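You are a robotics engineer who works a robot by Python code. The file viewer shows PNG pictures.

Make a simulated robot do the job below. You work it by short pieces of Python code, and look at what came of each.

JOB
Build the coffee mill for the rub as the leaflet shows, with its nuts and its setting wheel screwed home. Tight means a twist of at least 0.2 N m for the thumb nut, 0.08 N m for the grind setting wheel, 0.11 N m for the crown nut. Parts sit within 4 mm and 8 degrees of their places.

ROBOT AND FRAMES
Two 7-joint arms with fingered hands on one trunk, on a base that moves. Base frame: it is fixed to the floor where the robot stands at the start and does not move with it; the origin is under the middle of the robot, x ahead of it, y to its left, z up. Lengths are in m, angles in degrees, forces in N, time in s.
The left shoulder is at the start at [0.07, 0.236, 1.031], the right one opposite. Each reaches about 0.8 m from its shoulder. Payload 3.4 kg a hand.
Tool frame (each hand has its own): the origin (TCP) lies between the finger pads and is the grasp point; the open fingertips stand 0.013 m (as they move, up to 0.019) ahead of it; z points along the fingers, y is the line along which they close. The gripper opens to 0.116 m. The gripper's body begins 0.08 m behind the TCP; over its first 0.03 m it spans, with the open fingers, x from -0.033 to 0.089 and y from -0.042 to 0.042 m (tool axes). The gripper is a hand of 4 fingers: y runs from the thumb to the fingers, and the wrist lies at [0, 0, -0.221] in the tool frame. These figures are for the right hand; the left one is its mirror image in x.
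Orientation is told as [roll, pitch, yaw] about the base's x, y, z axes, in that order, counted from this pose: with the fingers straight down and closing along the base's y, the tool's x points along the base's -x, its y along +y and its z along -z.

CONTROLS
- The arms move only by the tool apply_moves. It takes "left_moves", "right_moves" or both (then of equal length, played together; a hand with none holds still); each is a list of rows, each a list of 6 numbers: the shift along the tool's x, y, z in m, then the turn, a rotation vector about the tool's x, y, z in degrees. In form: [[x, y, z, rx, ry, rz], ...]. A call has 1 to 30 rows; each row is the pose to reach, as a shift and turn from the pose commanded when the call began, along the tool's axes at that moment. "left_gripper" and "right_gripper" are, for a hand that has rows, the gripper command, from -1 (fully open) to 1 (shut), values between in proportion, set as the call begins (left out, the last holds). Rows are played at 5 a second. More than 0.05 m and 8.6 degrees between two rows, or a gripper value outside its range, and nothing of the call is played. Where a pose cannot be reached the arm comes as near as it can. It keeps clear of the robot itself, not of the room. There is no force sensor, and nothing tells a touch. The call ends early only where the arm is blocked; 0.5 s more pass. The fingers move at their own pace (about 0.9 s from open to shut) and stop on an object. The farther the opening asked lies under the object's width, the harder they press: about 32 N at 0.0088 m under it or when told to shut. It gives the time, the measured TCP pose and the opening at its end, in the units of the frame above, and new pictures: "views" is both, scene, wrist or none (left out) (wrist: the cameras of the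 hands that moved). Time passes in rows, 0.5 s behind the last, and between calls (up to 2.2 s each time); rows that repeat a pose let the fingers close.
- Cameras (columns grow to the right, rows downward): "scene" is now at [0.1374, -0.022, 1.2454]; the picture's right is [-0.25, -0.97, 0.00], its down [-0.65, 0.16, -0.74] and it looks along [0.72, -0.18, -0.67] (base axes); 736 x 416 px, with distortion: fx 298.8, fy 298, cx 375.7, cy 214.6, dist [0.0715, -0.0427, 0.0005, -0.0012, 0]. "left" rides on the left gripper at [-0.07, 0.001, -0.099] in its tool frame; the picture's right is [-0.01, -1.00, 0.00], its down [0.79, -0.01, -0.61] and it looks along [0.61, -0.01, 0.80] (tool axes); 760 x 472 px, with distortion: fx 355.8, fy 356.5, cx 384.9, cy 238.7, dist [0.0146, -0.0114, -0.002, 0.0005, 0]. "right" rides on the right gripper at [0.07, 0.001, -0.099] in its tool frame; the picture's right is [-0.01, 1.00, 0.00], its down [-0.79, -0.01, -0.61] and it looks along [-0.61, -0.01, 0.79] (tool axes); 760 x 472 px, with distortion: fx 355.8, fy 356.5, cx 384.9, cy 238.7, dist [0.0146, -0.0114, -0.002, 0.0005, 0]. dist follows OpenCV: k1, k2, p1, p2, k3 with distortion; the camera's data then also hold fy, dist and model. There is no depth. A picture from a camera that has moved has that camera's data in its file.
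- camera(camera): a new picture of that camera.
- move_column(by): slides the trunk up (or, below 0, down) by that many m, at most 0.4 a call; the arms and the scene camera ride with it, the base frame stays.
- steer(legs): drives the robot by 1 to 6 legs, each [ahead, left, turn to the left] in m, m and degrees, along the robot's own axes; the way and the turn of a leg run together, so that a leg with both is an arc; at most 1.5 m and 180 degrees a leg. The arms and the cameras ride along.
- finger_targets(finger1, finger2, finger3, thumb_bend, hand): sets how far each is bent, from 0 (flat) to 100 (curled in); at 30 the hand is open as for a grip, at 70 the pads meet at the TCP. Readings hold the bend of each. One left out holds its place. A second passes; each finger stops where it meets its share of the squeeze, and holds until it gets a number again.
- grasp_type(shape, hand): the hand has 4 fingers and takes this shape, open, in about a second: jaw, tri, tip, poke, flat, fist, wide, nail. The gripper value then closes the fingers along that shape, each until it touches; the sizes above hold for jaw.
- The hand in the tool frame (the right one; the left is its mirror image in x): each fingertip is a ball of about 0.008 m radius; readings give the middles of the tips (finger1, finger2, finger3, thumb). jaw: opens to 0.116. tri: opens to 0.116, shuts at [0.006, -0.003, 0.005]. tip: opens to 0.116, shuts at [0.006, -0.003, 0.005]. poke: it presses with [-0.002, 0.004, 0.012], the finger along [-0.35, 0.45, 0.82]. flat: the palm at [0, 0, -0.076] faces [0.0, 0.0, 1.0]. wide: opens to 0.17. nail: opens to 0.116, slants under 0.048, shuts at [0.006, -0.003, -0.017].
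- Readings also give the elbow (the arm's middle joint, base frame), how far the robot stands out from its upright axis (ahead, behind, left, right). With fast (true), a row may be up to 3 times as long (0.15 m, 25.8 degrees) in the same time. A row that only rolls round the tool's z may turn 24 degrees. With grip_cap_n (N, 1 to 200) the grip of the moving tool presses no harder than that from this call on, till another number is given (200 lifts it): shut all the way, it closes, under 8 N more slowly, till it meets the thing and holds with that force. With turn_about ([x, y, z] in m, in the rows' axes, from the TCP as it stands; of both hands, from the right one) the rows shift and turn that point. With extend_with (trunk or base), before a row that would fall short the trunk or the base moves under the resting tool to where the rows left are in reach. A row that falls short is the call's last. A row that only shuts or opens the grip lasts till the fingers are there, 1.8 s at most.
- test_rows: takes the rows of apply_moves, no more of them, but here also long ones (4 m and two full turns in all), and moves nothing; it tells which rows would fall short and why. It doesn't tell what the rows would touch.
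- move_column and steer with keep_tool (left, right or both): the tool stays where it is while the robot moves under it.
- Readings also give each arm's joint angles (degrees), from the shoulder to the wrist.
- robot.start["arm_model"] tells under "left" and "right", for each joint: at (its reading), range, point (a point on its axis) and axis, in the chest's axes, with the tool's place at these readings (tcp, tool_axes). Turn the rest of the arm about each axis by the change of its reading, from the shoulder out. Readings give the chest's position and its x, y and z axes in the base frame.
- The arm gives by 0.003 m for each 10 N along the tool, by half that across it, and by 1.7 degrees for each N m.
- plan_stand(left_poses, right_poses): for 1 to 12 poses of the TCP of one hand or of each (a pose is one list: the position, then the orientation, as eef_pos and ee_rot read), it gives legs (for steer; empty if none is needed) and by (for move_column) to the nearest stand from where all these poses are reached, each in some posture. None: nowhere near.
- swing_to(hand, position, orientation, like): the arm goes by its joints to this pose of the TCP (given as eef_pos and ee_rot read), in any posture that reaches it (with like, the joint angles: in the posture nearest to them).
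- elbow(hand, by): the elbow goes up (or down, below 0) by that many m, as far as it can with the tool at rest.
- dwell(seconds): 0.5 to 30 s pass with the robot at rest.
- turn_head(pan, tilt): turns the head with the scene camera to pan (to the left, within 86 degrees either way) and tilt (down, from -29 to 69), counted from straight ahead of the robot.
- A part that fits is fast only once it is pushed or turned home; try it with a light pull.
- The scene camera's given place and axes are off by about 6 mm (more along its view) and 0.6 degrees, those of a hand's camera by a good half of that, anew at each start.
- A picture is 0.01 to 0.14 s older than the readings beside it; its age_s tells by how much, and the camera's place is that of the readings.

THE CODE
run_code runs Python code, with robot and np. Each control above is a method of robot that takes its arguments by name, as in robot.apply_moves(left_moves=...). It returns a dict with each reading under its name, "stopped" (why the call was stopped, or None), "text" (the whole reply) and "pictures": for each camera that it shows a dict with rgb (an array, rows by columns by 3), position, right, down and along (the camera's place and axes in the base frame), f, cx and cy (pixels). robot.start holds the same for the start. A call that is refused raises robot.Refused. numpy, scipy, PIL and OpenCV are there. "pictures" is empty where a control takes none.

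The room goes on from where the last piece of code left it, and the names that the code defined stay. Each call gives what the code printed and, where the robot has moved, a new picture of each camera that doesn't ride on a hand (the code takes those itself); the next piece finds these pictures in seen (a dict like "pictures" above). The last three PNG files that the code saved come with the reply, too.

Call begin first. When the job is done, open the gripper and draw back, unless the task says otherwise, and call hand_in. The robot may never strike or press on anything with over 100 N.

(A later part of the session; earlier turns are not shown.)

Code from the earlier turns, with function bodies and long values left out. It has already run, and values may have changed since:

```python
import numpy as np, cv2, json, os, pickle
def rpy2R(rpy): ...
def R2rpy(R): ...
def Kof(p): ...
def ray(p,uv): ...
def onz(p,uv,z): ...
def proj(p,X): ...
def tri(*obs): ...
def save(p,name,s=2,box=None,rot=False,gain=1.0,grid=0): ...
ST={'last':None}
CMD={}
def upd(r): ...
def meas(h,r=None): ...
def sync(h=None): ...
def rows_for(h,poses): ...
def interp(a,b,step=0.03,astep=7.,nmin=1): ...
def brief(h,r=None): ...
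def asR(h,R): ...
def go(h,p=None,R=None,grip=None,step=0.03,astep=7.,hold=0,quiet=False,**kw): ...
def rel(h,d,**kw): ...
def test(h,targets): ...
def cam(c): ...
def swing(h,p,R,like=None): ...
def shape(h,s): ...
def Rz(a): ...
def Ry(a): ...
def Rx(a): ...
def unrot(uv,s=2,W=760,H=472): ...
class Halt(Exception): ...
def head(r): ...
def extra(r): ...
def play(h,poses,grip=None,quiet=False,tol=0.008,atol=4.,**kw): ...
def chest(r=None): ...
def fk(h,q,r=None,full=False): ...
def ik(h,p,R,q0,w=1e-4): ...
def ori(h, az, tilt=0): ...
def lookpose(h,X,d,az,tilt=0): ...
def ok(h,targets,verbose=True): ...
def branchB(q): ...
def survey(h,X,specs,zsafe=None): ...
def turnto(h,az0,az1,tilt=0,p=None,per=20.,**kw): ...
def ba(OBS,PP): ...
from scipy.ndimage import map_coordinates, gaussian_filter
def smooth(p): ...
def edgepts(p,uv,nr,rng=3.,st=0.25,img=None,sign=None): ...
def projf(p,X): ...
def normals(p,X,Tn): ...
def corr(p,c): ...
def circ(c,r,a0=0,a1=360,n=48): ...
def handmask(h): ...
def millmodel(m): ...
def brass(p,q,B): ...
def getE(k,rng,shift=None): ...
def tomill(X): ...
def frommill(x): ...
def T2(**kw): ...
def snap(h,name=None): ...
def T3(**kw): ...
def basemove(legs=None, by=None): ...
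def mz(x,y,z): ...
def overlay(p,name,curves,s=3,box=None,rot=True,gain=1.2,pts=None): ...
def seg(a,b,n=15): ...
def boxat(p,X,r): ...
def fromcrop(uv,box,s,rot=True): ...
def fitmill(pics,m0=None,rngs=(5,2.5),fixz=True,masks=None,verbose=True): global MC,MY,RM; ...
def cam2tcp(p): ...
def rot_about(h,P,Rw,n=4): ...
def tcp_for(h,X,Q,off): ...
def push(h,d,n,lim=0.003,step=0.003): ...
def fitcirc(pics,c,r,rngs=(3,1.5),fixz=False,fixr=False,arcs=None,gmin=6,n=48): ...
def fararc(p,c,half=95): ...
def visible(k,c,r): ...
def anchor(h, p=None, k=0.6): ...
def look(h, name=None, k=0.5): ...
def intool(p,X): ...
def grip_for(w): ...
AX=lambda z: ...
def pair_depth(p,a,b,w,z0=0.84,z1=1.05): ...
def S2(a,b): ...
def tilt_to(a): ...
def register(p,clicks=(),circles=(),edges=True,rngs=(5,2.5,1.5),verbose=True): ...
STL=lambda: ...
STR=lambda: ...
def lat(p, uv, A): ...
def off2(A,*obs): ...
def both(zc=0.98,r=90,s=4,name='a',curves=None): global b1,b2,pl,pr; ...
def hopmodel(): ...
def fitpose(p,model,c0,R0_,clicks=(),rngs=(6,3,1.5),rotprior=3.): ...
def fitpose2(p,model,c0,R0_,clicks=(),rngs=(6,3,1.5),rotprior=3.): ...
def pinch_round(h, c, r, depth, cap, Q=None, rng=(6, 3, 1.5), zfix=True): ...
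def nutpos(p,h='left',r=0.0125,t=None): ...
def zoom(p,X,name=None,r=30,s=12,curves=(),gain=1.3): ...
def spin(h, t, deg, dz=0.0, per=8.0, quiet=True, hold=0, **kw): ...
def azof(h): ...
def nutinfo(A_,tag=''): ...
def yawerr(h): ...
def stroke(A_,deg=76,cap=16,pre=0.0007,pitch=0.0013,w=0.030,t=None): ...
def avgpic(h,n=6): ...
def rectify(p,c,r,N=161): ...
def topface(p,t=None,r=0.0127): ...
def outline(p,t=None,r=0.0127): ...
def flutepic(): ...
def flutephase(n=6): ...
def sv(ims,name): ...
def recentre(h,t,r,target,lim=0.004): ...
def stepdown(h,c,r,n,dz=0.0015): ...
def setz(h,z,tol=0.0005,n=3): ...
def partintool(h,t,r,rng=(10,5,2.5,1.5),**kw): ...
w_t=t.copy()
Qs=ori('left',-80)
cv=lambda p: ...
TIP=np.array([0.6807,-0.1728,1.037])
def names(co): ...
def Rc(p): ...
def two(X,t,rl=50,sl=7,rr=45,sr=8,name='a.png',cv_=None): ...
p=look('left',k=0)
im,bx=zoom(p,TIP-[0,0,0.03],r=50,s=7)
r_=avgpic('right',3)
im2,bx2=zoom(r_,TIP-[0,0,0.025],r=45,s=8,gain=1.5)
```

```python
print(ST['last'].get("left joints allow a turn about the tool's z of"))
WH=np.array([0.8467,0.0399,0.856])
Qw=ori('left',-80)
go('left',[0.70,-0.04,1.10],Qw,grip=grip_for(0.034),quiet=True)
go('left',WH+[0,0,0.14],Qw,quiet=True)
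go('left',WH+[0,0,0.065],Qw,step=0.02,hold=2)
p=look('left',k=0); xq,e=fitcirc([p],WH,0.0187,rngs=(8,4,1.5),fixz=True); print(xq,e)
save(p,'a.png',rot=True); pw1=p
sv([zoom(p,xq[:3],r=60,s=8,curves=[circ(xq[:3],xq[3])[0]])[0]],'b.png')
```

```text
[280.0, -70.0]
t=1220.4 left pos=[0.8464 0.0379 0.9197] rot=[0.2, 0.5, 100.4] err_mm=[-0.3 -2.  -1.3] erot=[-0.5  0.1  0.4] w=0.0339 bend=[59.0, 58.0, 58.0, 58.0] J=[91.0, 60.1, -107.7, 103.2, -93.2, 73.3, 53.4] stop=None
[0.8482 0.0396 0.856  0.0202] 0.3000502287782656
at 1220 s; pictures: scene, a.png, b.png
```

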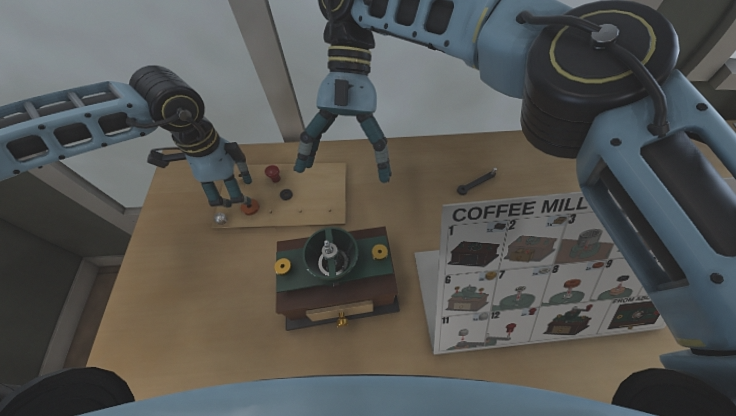

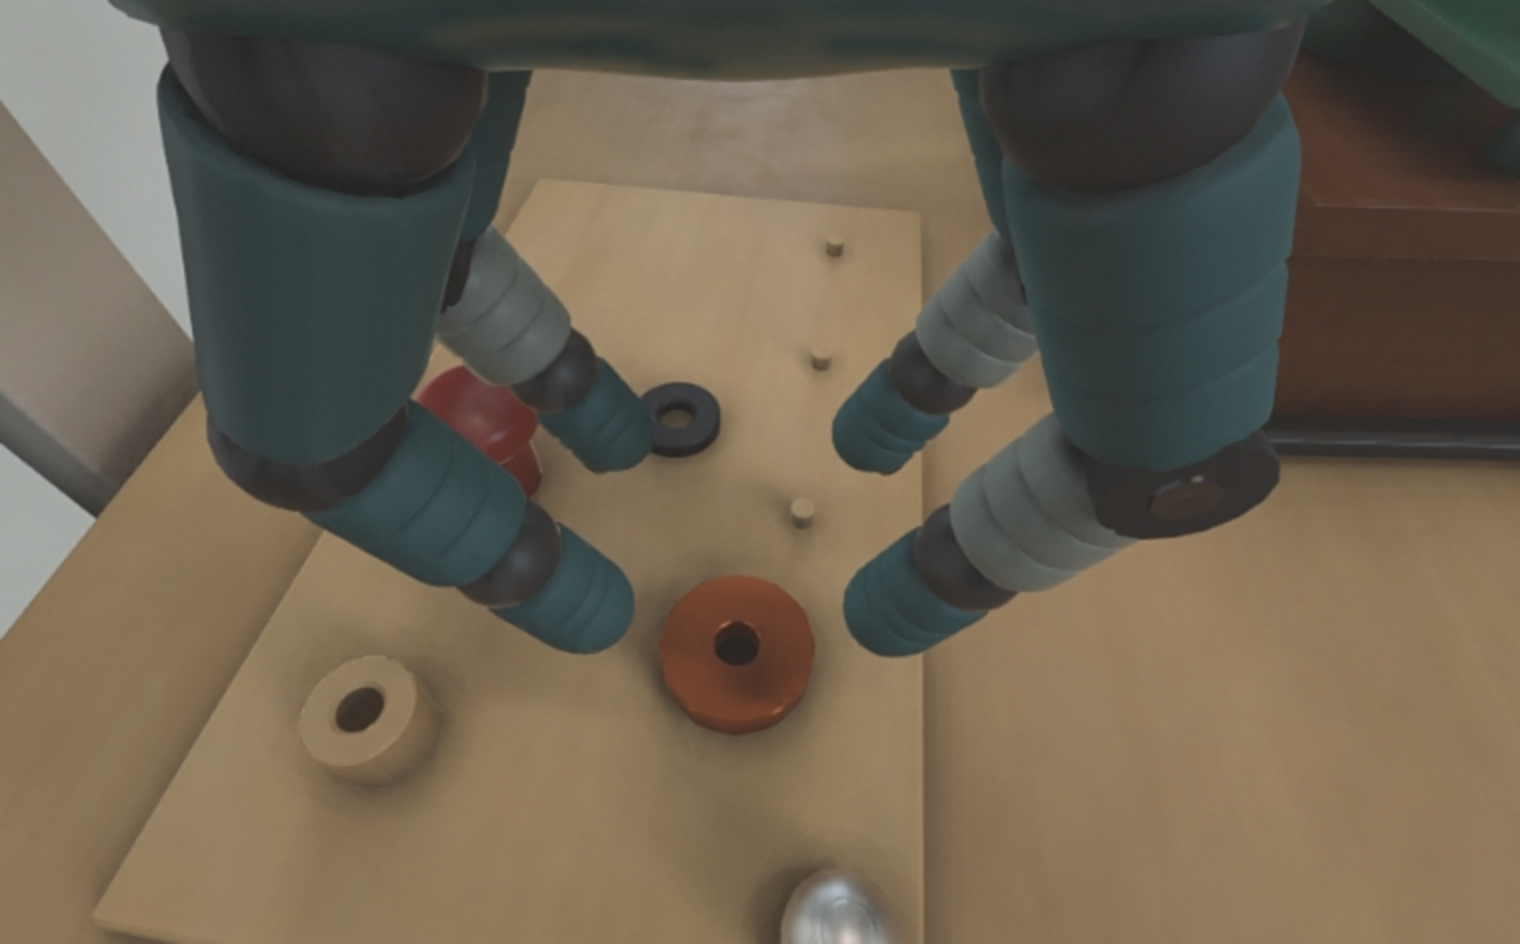

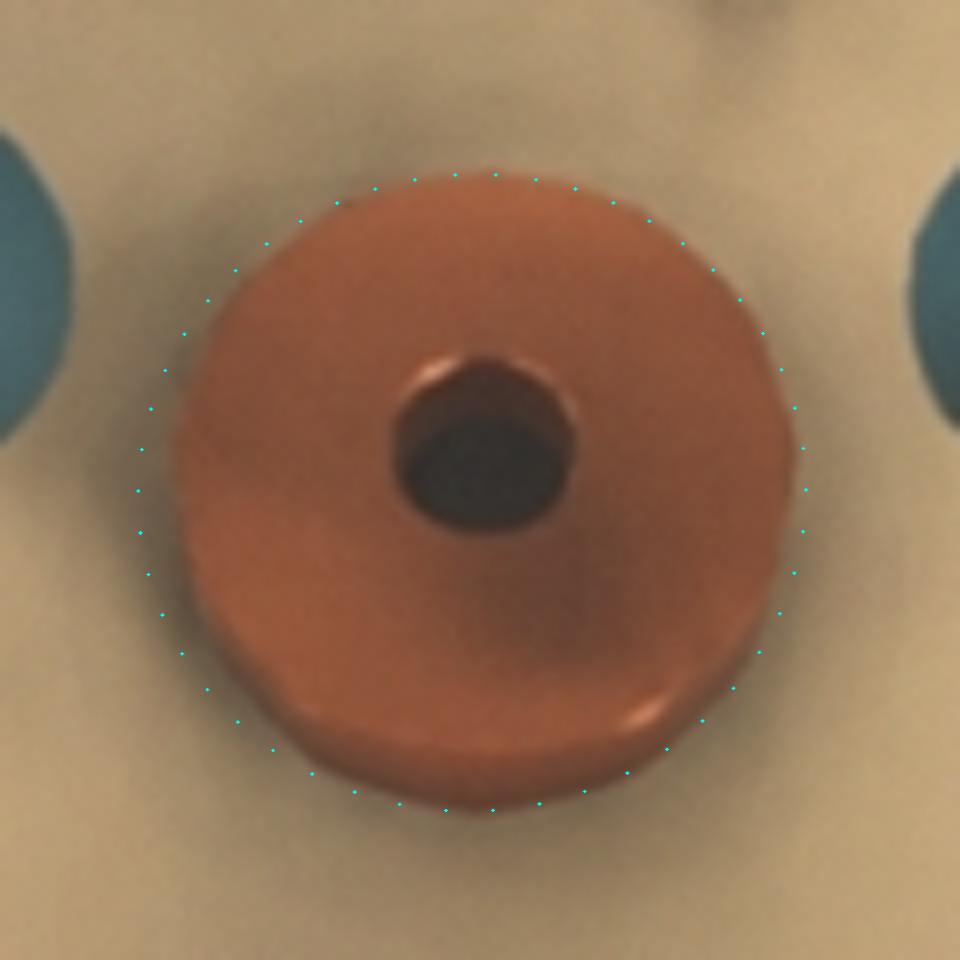

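```python
xh,e=fitcirc([p],WH,0.0055,rngs=(8,4,1.5),fixz=True); print(xh,e)
go('left',xh[:3]+[0,0,0.022],Qw,step=0.015,hold=2)
p=look('left',k=0); xh,e=fitcirc([p],xh[:3],xh[3],rngs=(6,3,1.5),fixz=True); print(xh,e,intool(p,xh[:3])*1000)
def redp(p):
    q=dict(p); a=p['rgb'].astype(float); v=np.clip((a[...,0]-a[...,1])/(a.sum(-1)+20)*1200,0,255).astype(np.uint8); q['rgb']=np.dstack([v]*3)
    for k in list(q):
        if k not in p or k in ('gray','g','grad'): q.pop(k)
    return q
print(p.keys())
az_=azof('left'); xo,e=fitcirc([redp(p)],xh[:3],0.0187,rngs=(6,3,1.5),fixz=True,arcs=[(az_-100,az_+100)]); print(xo,e)
save(p,'a.png',rot=True)
sv([zoom(p,xh[:3],r=75,s=6,curves=[circ(xh[:3],xh[3])[0],circ(xo[:3],xo[3])[0],circ(xo[:3]-[0,0,0.01],xo[3])[0]])[0]],'b.png')
```

```text
[0.8478 0.0382 0.856  0.0055] 0.10704032445588067
t=1221.5 left pos=[0.8484 0.0377 0.8761] rot=[0.2, 0.5, 100.4] err_mm=[ 0.6 -0.5 -1.9] erot=[-0.5  0.1  0.4] w=0.0339 bend=[59.0, 58.0, 58.0, 58.0] J=[83.9, 57.0, -108.1, 98.3, -96.9, 67.3, 53.2] stop=None
[0.8472 0.0366 0.856  0.0058] 0.16710252552239002 [ 1.293   0.8372 22.0103]
dict_keys(['position', 'right', 'down', 'along', 'f', 'cx', 'cy', 'fy', 'dist', 'model', 'age_s', 'rgb', 'cam', 'tcp', 'Q', 'cmd', 'tips', 'J', 'raw', 'T', 'TQ', '_s'])
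[0.8471 0.0368 0.856  0.019 ] 0.11910210068880793
at 1222 s; pictures: scene, a.png, b.png
```

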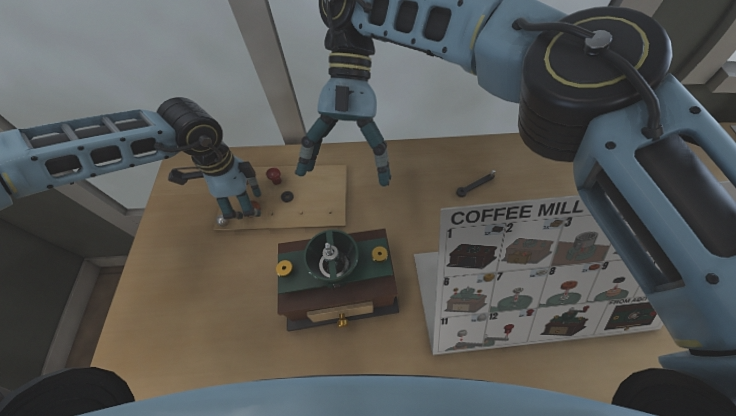

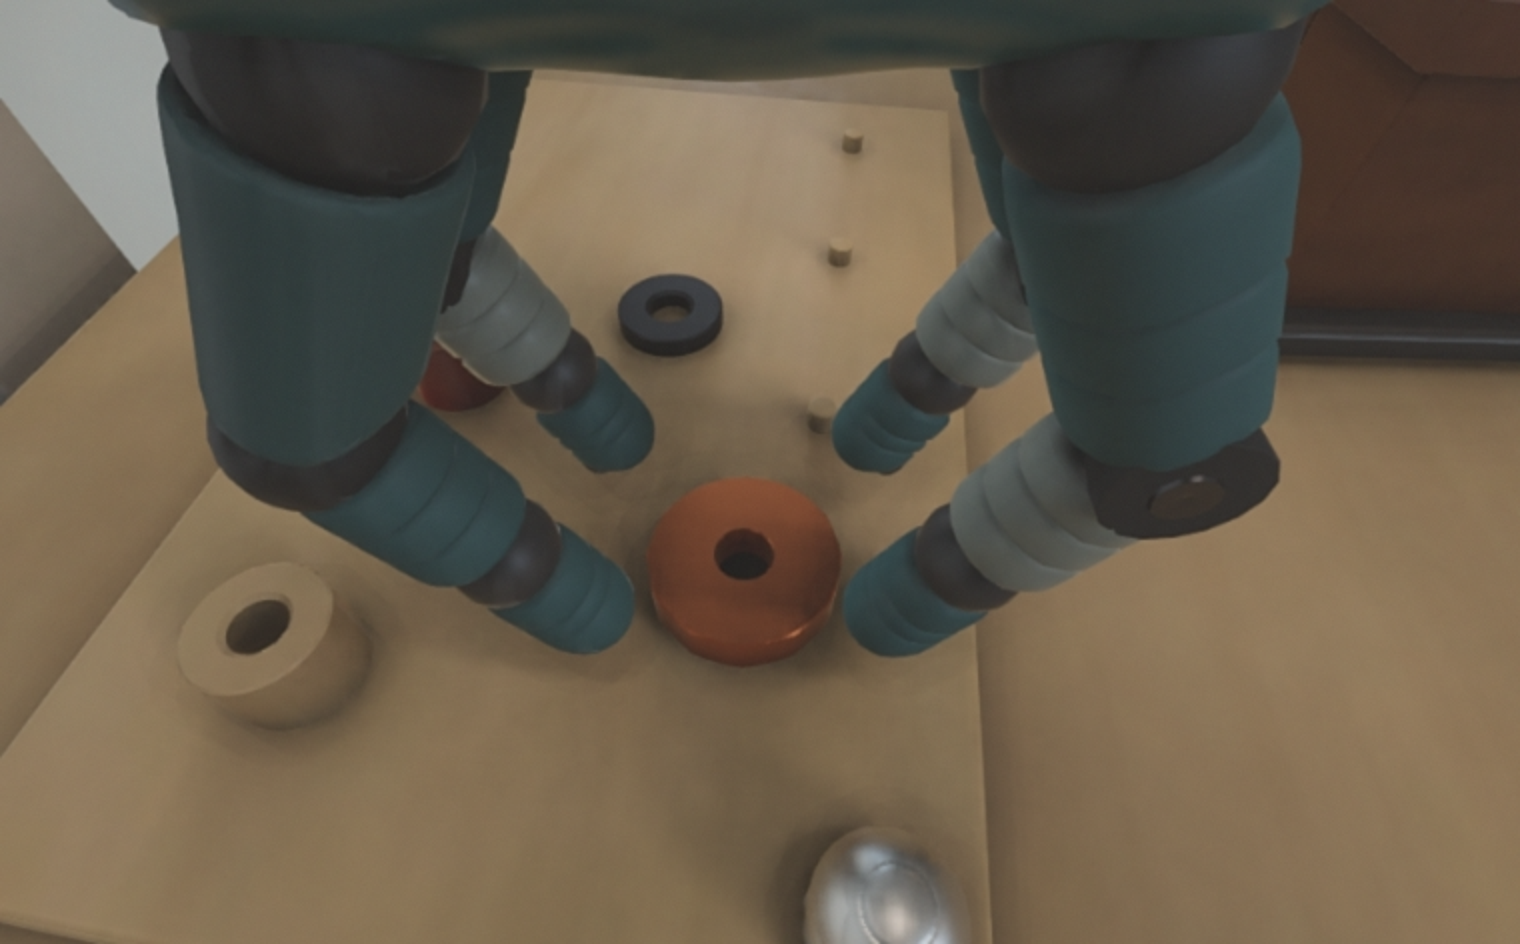

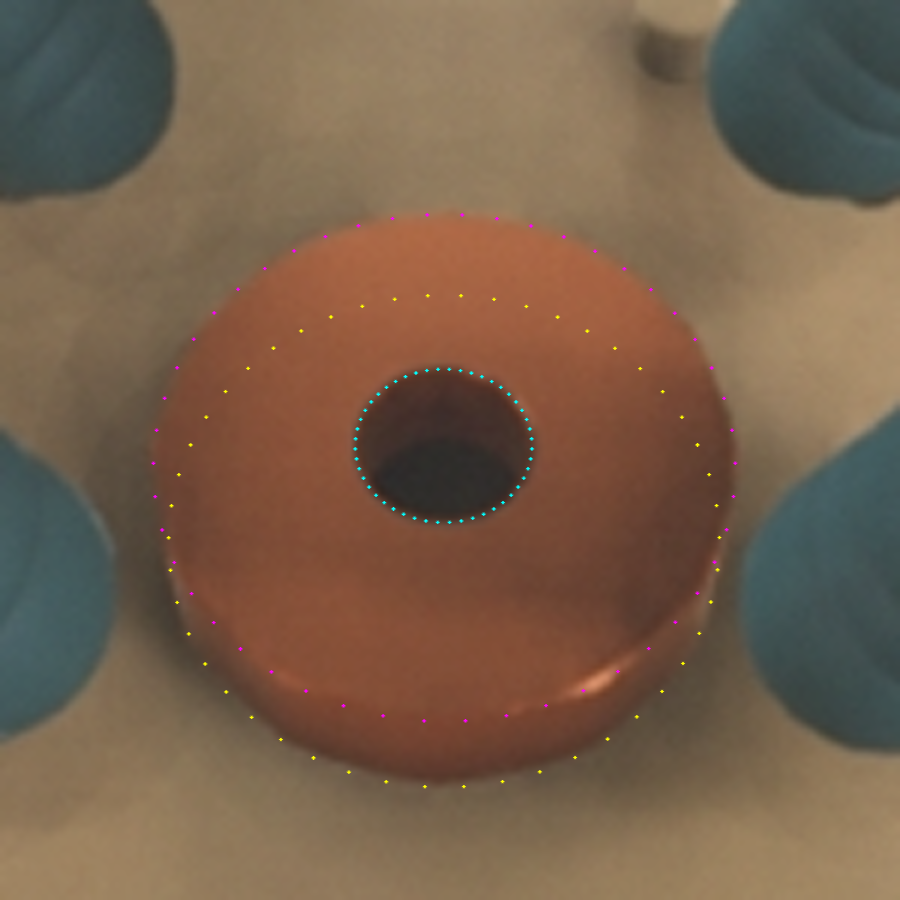

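```python
rel('left',[0,0,-0.011],step=0.004,hold=1,quiet=True)
print(setz('left',0.8615),CMD['left'][0])
def wheelin(h,t,rng=(6,3,1.5),r=0.0186):
    p=look(h,k=0); az_=azof(h); c=p['T']+p['TQ']@t
    xh,e=fitcirc([p],c,0.0056,rngs=rng,fixz=True); return intool(p,xh[:3]),xh[3],e,p
t,r,e,p0=wheelin('left',np.array([0,0,0.004])); print(t*1000,r,e)
go('left',grip=1,hold=5,grip_cap_n=12); print(ST['last']['left_fingertips'])
t,r,e,p1=wheelin('left',np.array([0,0,0.004])); print(t*1000,r,e)
rel('left',[0,0,0.012],step=0.004,hold=1,quiet=True)
t,r,e,p2=wheelin('left',np.array([0,0,0.004])); print(t*1000,r,e,ST['last']['left_fingertips'])
sv([zoom(p,p['T']+p['TQ']@t,r=85,s=3)[0] for p in (p0,p1,p2)],'a.png')
```

```text
0.8618 [0.8478 0.0382 0.863 ]
[-1.5466  0.9455  3.9903] 0.005642567427194207 0.20078484692822882
t=1224.9 left pos=[0.8483 0.0374 0.8616] rot=[0.1, 0.5, 100.4] err_mm=[ 0.5 -0.8 -1.4] erot=[-0.5  0.   0.4] w=0.0183 bend=[63.0, 67.0, 67.0, 63.0] J=[82.2, 55.8, -108.5, 96.7, -97.7, 65.5, 53.3] stop=None
[[-0.019, 0.0179, 0.004], [0.0189, 0.013, 0.003], [0.0192, -0.0131, 0.0036], [-0.019, -0.0168, 0.0047]]
[-1.6844  0.7661  3.9904] 0.005676874127886602 0.2186347518077928
[-1.1996  0.8555  3.9924] 0.005892058293806647 0.17733937917864276 [[-0.0191, 0.0177, 0.0036], [0.0189, 0.013, 0.003], [0.0191, -0.0116, 0.0031], [-0.0191, -0.0152, 0.0042]]
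at 1226 s; pictures: scene, a.png
```

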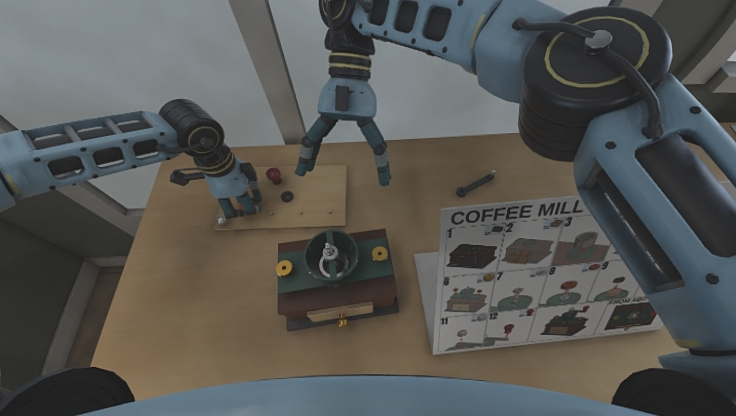

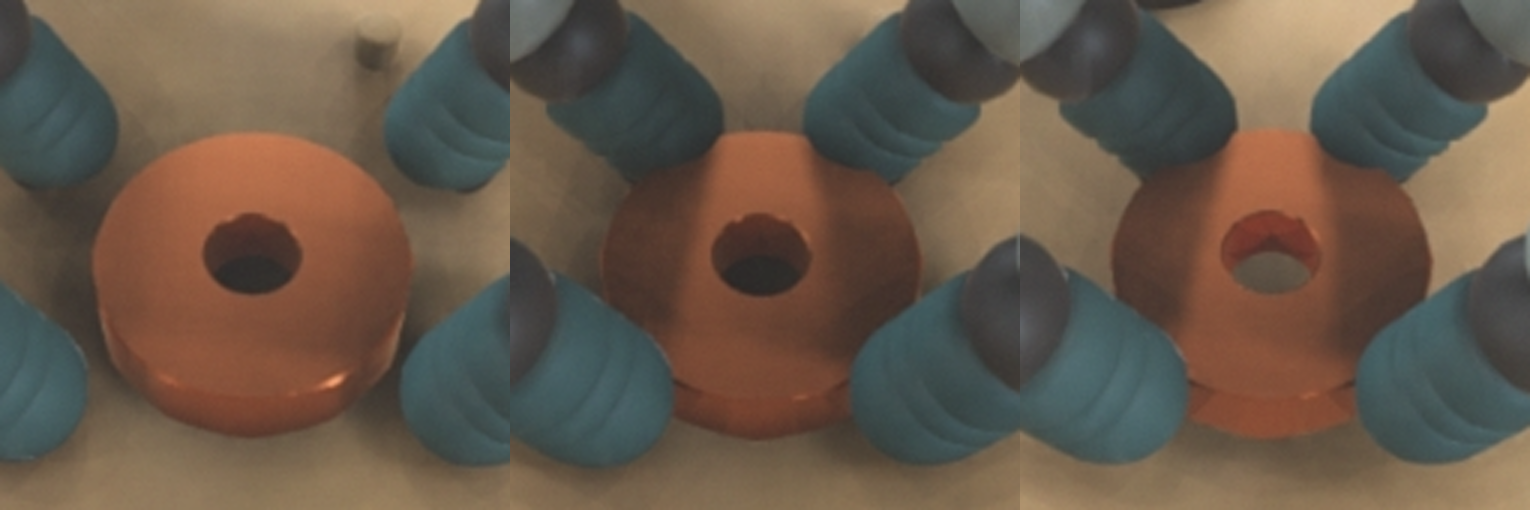

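```python
wh_t=t.copy()
TIP=np.array([0.6811,-0.1705,1.037])
rel('left',[0,0,0.06],step=0.015,quiet=True)
go('left',[0.80,0.03,1.08],step=0.03,quiet=True)
go('left',[0.70,-0.05,1.10],step=0.03,quiet=True)
go('left',tcp_for('left',TIP+[0,0,0.055],Qs,wh_t),Qs,step=0.025,hold=1,quiet=True)
go('left',tcp_for('left',TIP+[0,0,0.017],Qs,wh_t),Qs,step=0.01,hold=2)
p,r_,bx,bx2=two(TIP,wh_t,rl=60,sl=6,rr=45,sr=8)
t,r,e,p=wheelin('left',wh_t); print(t*1000,r,e)
```

```text
t=1234.7 left pos=[ 0.6829 -0.1723  1.0591] rot=[0.1, 0.5, 100.4] err_mm=[ 0.7 -0.8  1.1] erot=[-0.5  0.   0.4] w=0.018 bend=[65.0, 68.0, 67.0, 63.0] J=[101.6, 36.3, -93.6, 133.5, -81.1, 85.7, 106.6] stop=None
[-1.1842 -0.0868  3.991 ] 0.005710315920371705 0.1130321966422603
at 1235 s; pictures: scene, a.png
```

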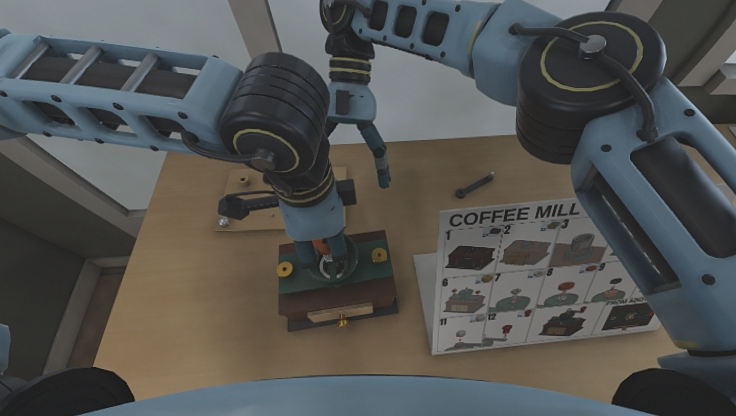

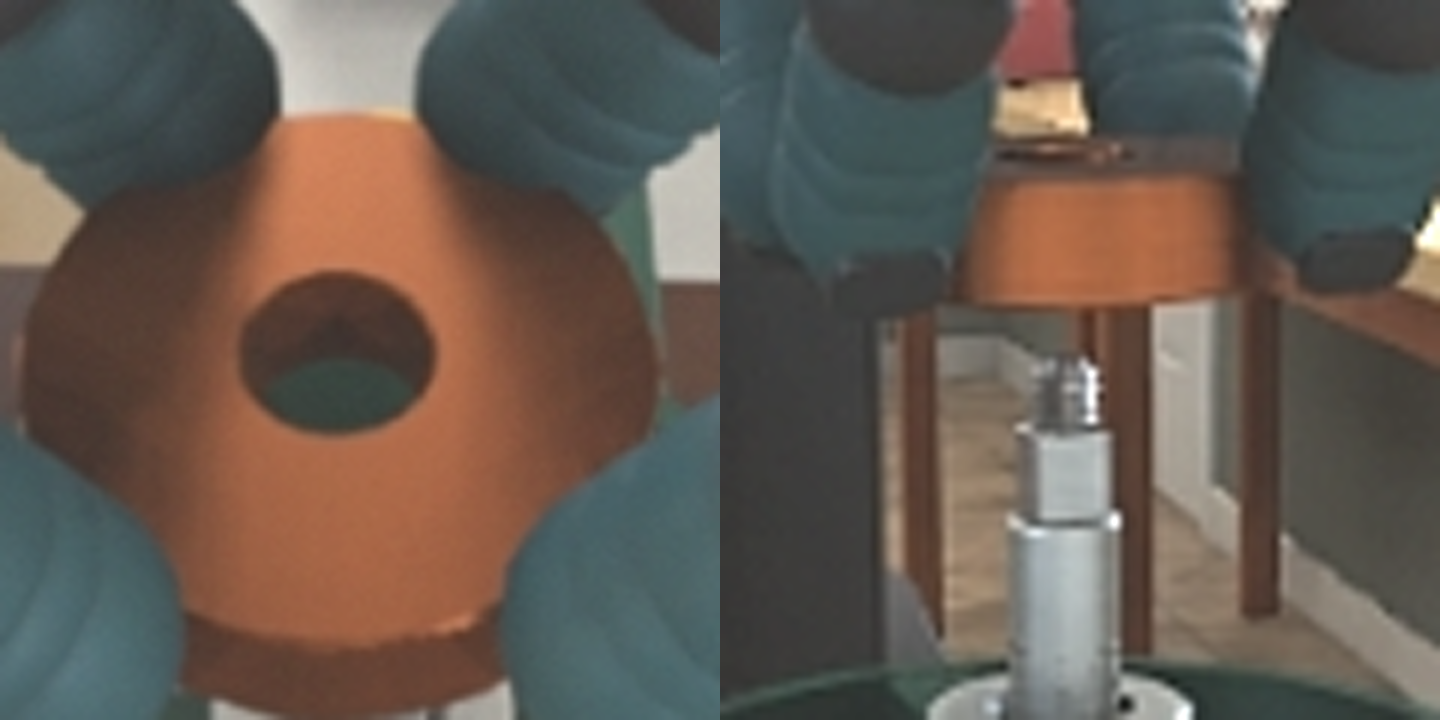

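```python
wh_t=t.copy()
rel('left',Qs@np.array([-0.0003,0.0008,0])+[0,0,-0.0105],step=0.004,hold=2)
p,r_,bx,bx2=two(TIP,wh_t,rl=40,sl=9,rr=45,sr=8)
```

```text
t=1236.3 left pos=[ 0.6813 -0.1709  1.0482] rot=[0.1, 0.5, 100.4] err_mm=[-0.   0.5  0.7] erot=[-0.5  0.   0.4] w=0.0182 bend=[65.0, 68.0, 67.0, 63.0] J=[100.5, 36.3, -94.9, 134.0, -83.1, 84.8, 107.1] stop=None
at 1236 s; pictures: scene, a.png
```

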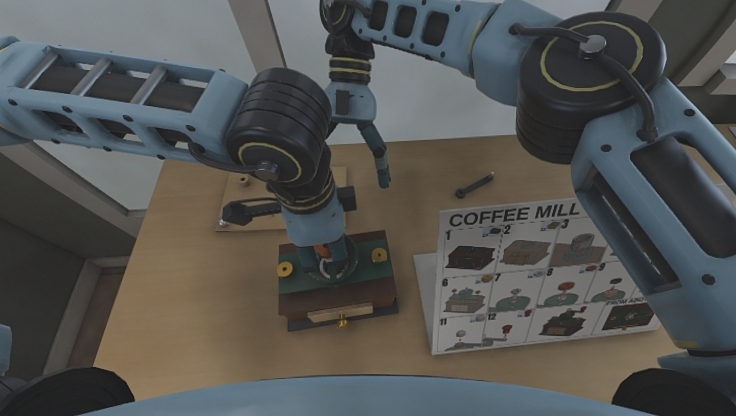

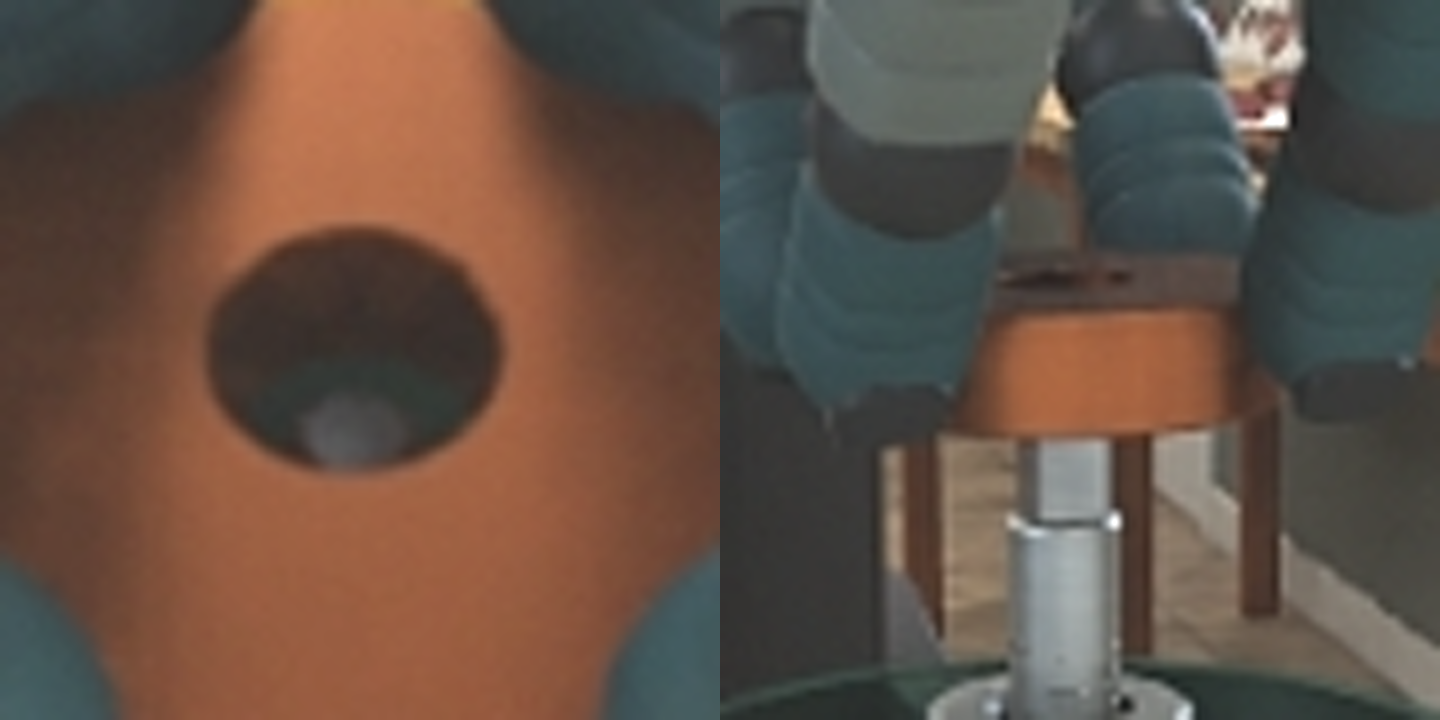

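```python
def lower(h,n,dz=0.002,lim=0.003):
    for k in range(n):
        rel(h,[0,0,-dz],hold=1,quiet=True); e=meas(h)[0]-CMD[h][0]; print(CMD[h][0][2].round(4),(e*1000).round(1))
        if e[2]>lim: return False
    return True
lower('left',7)
p,r_,bx,bx2=two(TIP-[0,0,0.015],wh_t,rl=40,sl=9,rr=45,sr=8)
```

```text
1.0455 [ 2.2 -1.2  1.1]
1.0435 [ 1.8 -0.1  1.3]
1.0415 [1.8 0.9 1.3]
1.0395 [ 1.3 -0.   1.5]
1.0375 [ 0.8 -0.7  1.4]
1.0355 [1.1 1.3 0.6]
1.0335 [ 0.2 -0.4  0.6]
at 1244 s; pictures: scene, a.png
```

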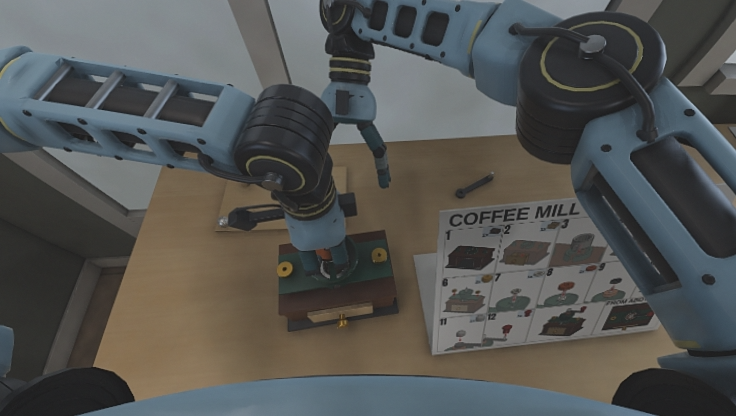

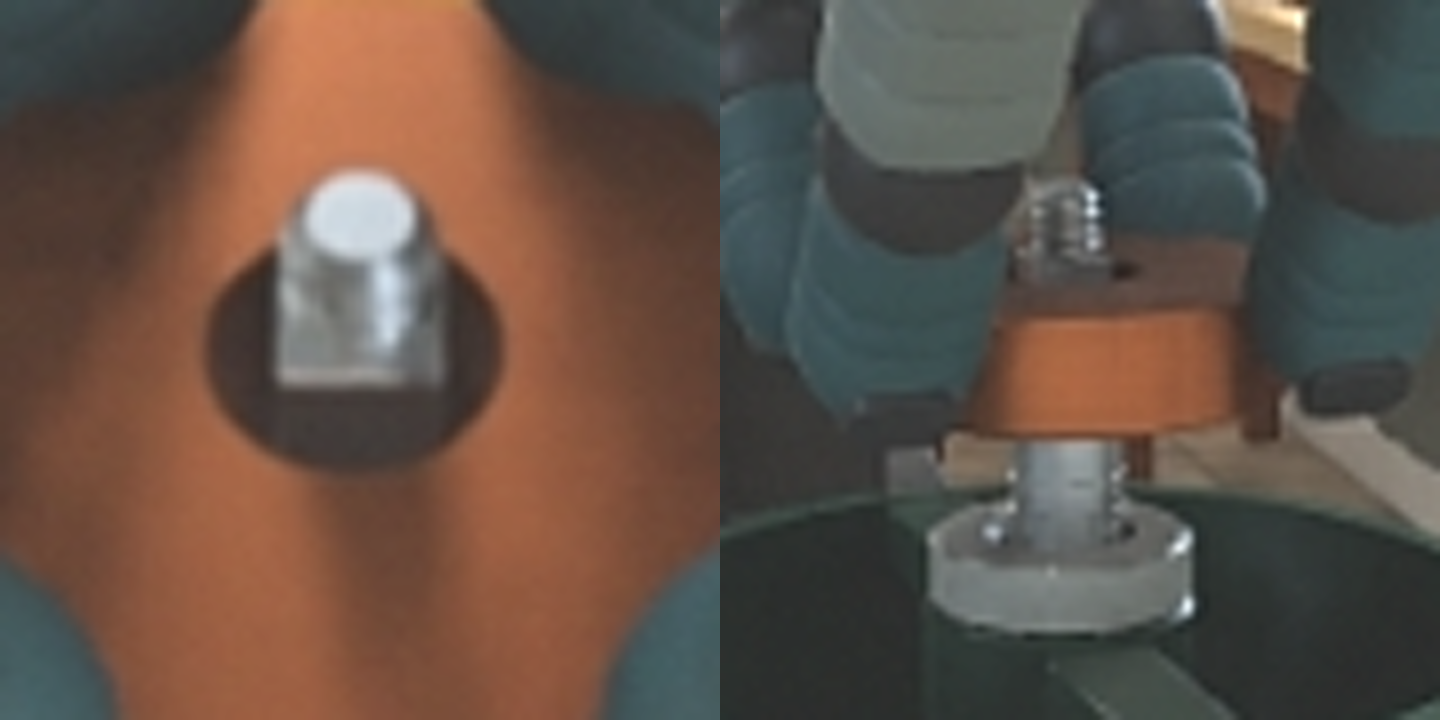

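```python
spin('left',wh_t,55,hold=1,quiet=False)
lower('left',7,dz=0.0015,lim=0.0028)
t,r,e,p=wheelin('left',wh_t); print(t*1000,r,e)
p,r_,bx,bx2=two(TIP-[0,0,0.02],wh_t,rl=60,sl=6,rr=45,sr=8)
print(ST['last'].get("left joints allow a turn about the tool's z of"))
```

```text
t=1245.9 left pos=[ 0.6834 -0.1719  1.0344] rot=[0.1, 0.2, 154.9] err_mm=[ 1.2 -1.1  0.9] erot=[-0.2 -0.1 -0.1] w=0.0179 bend=[65.0, 68.0, 67.0, 63.0] J=[99.9, 36.0, -97.8, 133.9, -85.8, 82.9, 161.9] stop=None
1.032 [-0.2  0.2  1.1]
1.0305 [ 0.6 -1.2  0.4]
1.029 [-0.4 -0.   2.5]
1.0275 [0.8 0.9 1.4]
1.026 [ 0.7 -1.5  1.7]
1.0245 [ 1.7 -0.4  2.1]
1.023 [ 1.3 -0.5  3.1]
[0.5095 0.4992 3.9975] 0.005321513127977655 0.31281550474163444
[330.0, -10.0]
at 1253 s; pictures: scene, a.png
```

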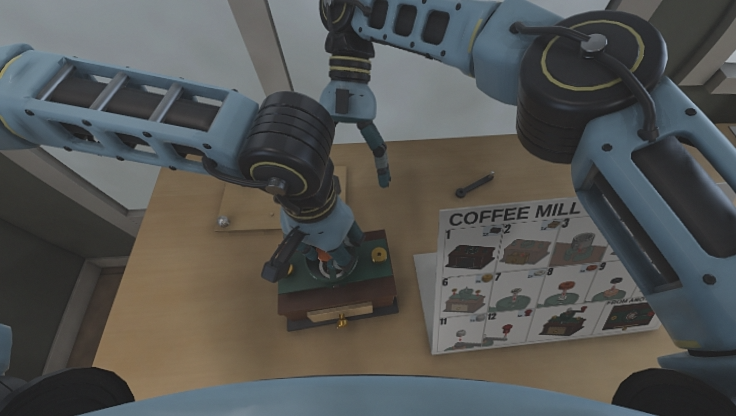

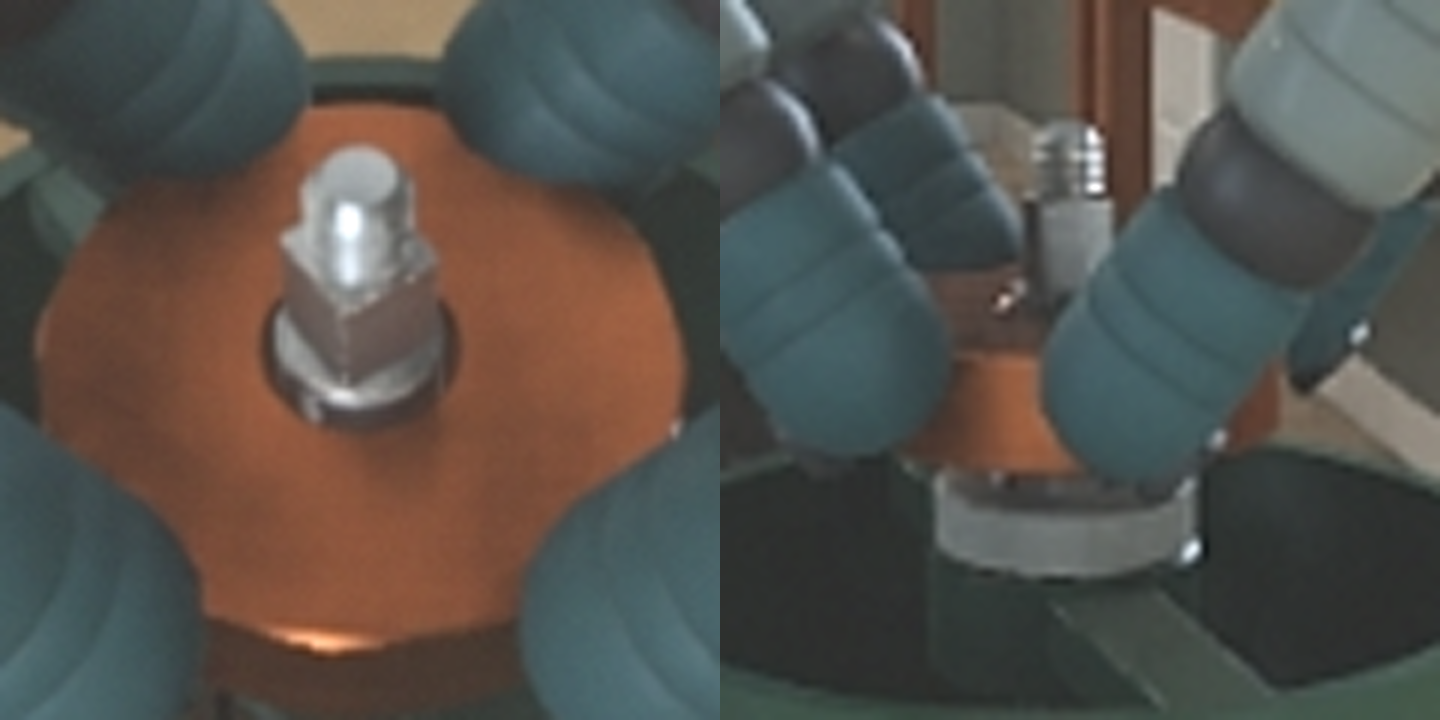

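```python
wh_t=np.array([-0.0005,0.0003,0.0035])
ims=[];ims2=[]
def rv_(X=None,r=32,s=6):
    r_=avgpic('right',2); return zoom(r_,TIP-[0,0,0.02] if X is None else X,r=r,s=s,gain=1.6)[0]
def lv_(t,r=60,s=3.2):
    p=look('left',k=0); im,R=rectify(p,p['T']+p['TQ']@t,0.022,N=384); return np.clip(im*1.1,0,255).astype(np.uint8)
ims.append(rv_()); ims2.append(lv_(wh_t))
for dg_ in (55,90,90):
    spin('left',wh_t,-dg_,dz=-0.0010*dg_/360,hold=1,quiet=False)
    ims.append(rv_()); ims2.append(lv_(wh_t))
sv(ims,'a.png'); sv(ims2,'b.png')
```

```text
t=1255.5 left pos=[ 0.6835 -0.1728  1.0253] rot=[0.4, 0.2, 100.3] err_mm=[ 1.5 -1.5  2.5] erot=[-0.3  0.4  0.3] w=0.0187 bend=[65.0, 68.0, 68.0, 63.0] J=[99.0, 35.6, -98.8, 133.5, -87.0, 82.1, 107.3] stop=None
t=1258.8 left pos=[ 0.6817 -0.1712  1.0254] rot=[-0.6, 0.2, 10.1] err_mm=[0.5 0.  2.8] erot=[-0.6  0.1  0.1] w=0.0186 bend=[65.0, 68.0, 68.0, 63.0] J=[96.6, 36.2, -97.6, 133.9, -88.9, 83.1, 17.4] stop=None
t=1262.0 left pos=[ 0.6819 -0.1699  1.0245] rot=[-0.1, -0.2, -80.0] err_mm=[0.6 0.5 2.2] erot=[-0.2  0.1 -0. ] w=0.0185 bend=[65.0, 68.0, 68.0, 63.0] J=[94.8, 36.1, -97.1, 133.8, -90.2, 84.1, -72.6] stop=None
at 1262 s; pictures: scene, a.png, b.png
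```

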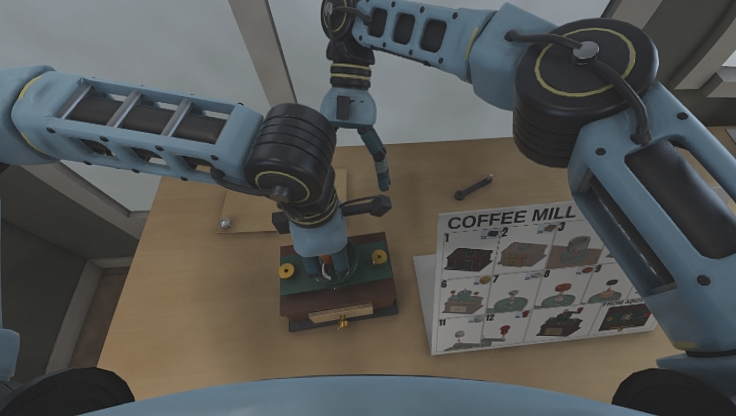

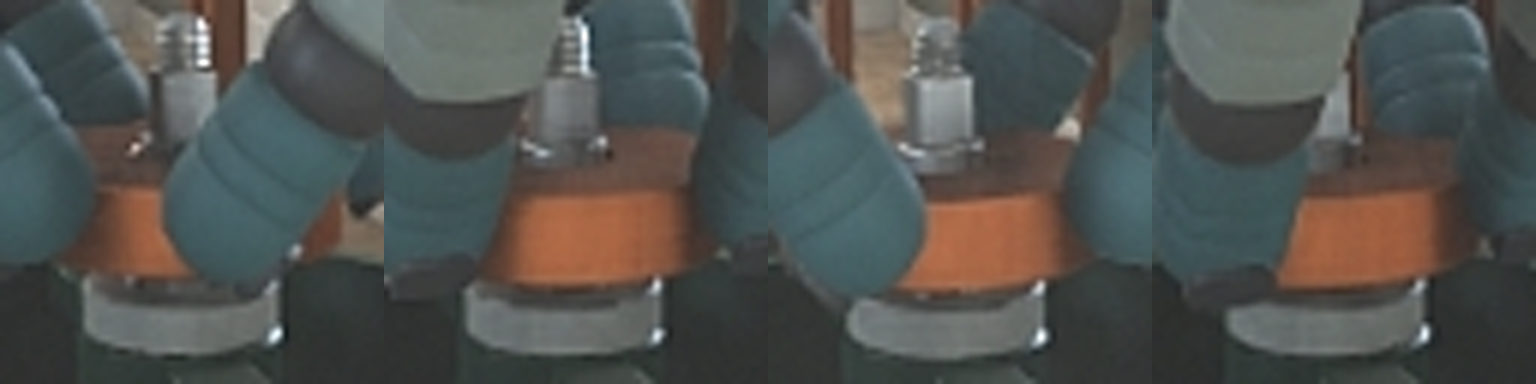

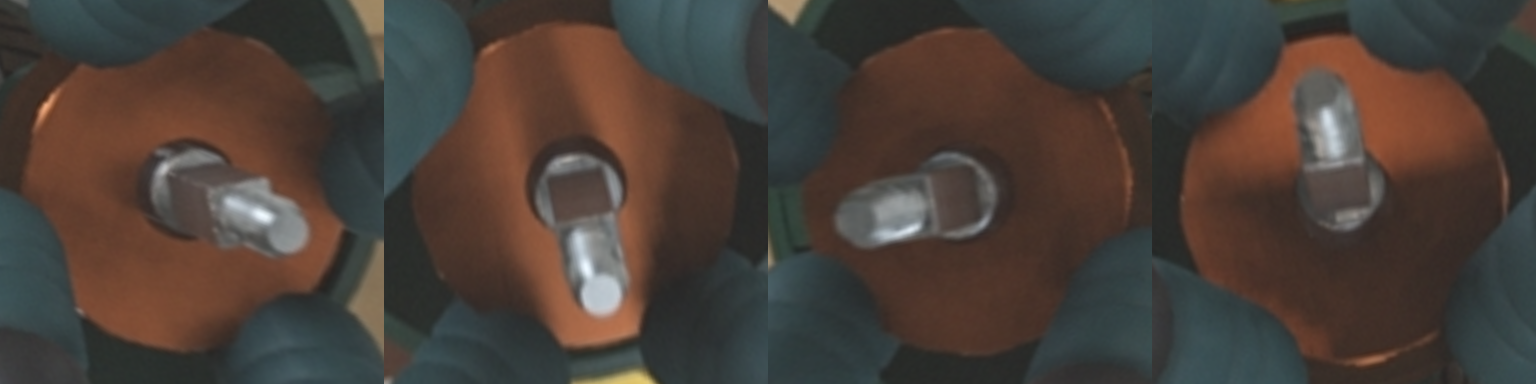

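```python
spin('left',wh_t,-85,dz=-0.0003,hold=1,quiet=False)
y1=yawerr('left')[0]
go('left',grip=grip_for(0.030),hold=3,quiet=True); y0=yawerr('left')[0]; print('twist',y1-y0,(meas('left')[0]-CMD['left'][0])*1000)
ims=[rv_()]
def roll(h,deg,per=22.,hold=1):
    p0,Q0=CMD[h]; n=int(np.ceil(abs(deg)/per))
    return play(h,[(p0,Rz(deg*i/n)@Q0) for i in range(1,n+1)]+[(p0,Rz(deg)@Q0)]*hold,quiet=True)
rel('left',[0,0,0.0008],quiet=True)
spin('left',wh_t,160,hold=1); ims.append(rv_())
spin('left',wh_t,160,hold=1); ims.append(rv_())
p=look('left',k=0); print(azof('left'),meas('left')[0],CMD['left'][0])
sv(ims,'a.png'); sv([zoom(p,p['T']+p['TQ']@wh_t,r=90,s=4,curves=[circ(p['T']+p['TQ']@wh_t,0.0187)[0]])[0]],'b.png')
```

```text
t=1265.1 left pos=[ 0.6834 -0.1707  1.0249] rot=[0.2, -0.1, -165.0] err_mm=[ 1.3 -0.3  2.9] erot=[-0.2  0.   0. ] w=0.0185 bend=[65.0, 68.0, 68.0, 63.0] J=[93.4, 36.3, -96.0, 133.7, -90.8, 84.9, -157.9] stop=None
twist -0.04906949798435303 [ 0.2474 -0.5844  1.1604]
-24.060809054264404 [ 0.683  -0.1705  1.024 ] [ 0.6822 -0.1708  1.0228]
at 1277 s; pictures: scene, a.png, b.png
```

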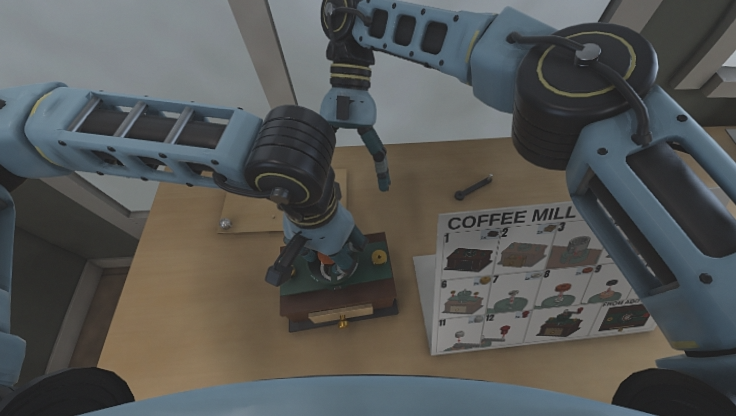

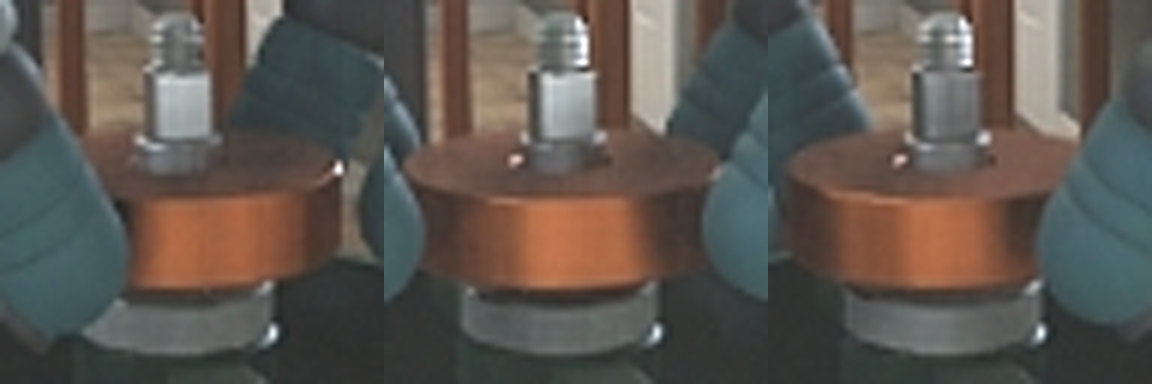

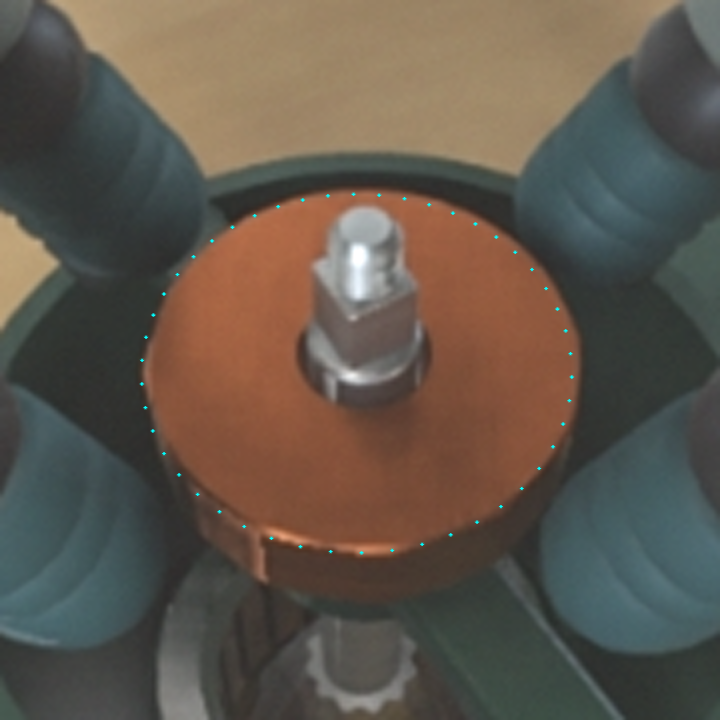

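```python
def wheelrow(r_=None):
    # rows (in the right camera) of the wheel's near top edge and near bottom edge, against the shaft's tip
    r_=avgpic('right',3) if r_ is None else r_
    im=zoom(r_,TIP-[0,0,0.02],r=32,s=6,gain=1.6)[0].astype(float)
    col=(im[:,165:205,0]-im[:,165:205,2]).mean(1); g=np.gradient(gaussian_filter(col,2))
    top=170+np.argmax(g[170:260]); bot=260+np.argmin(g[260:345])
    return top,bot
def wstroke(deg=320,cap=8,pitch=0.0013,pre=0.0008,parts=2,ims=None):
    go('left',grip=1,hold=3,grip_cap_n=cap,quiet=True)
    for i in range(parts):
        spin('left',wh_t,-deg/parts,dz=-(pre if i==0 else 0)-pitch*deg/360/parts,hold=1)
        y1=yawerr('left')[0]; e=(meas('left')[0]-CMD['left'][0])*1000
        print(' az',round(azof('left')),'yaw',round(y1,2),'err',e.round(1),ST['last']['left_bend'])
        if ims is not None: ims.append(lv_(wh_t))
    go('left',grip=grip_for(0.030),hold=3,quiet=True); y0=yawerr('left')[0]
    rel('left',[0,0,pre],quiet=True)
    spin('left',wh_t,deg,hold=1)
    print('twist',round(y1-y0,2),'rows',wheelrow(),'cmd z',CMD['left'][0][2].round(4))
print(wheelrow())
ims2=[lv_(wh_t)]; ims=[rv_()]
wstroke(ims=ims2); ims.append(rv_()); ims2.append(lv_(wh_t))
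sv(ims,'a.png'); sv(ims2,'b.png')
```

```text
(np.int64(200), np.int64(289))
 az 176 yaw 0.27 err [ 0.6 -0.2  0.2] [65.0, 65.0, 66.0, 64.0]
 az 16 yaw 0.09 err [-0.4  0.9  1.3] [65.0, 65.0, 66.0, 64.0]
twist -0.06 rows (np.int64(201), np.int64(289)) cmd z 1.0217
at 1299 s; pictures: scene, a.png, b.png
```

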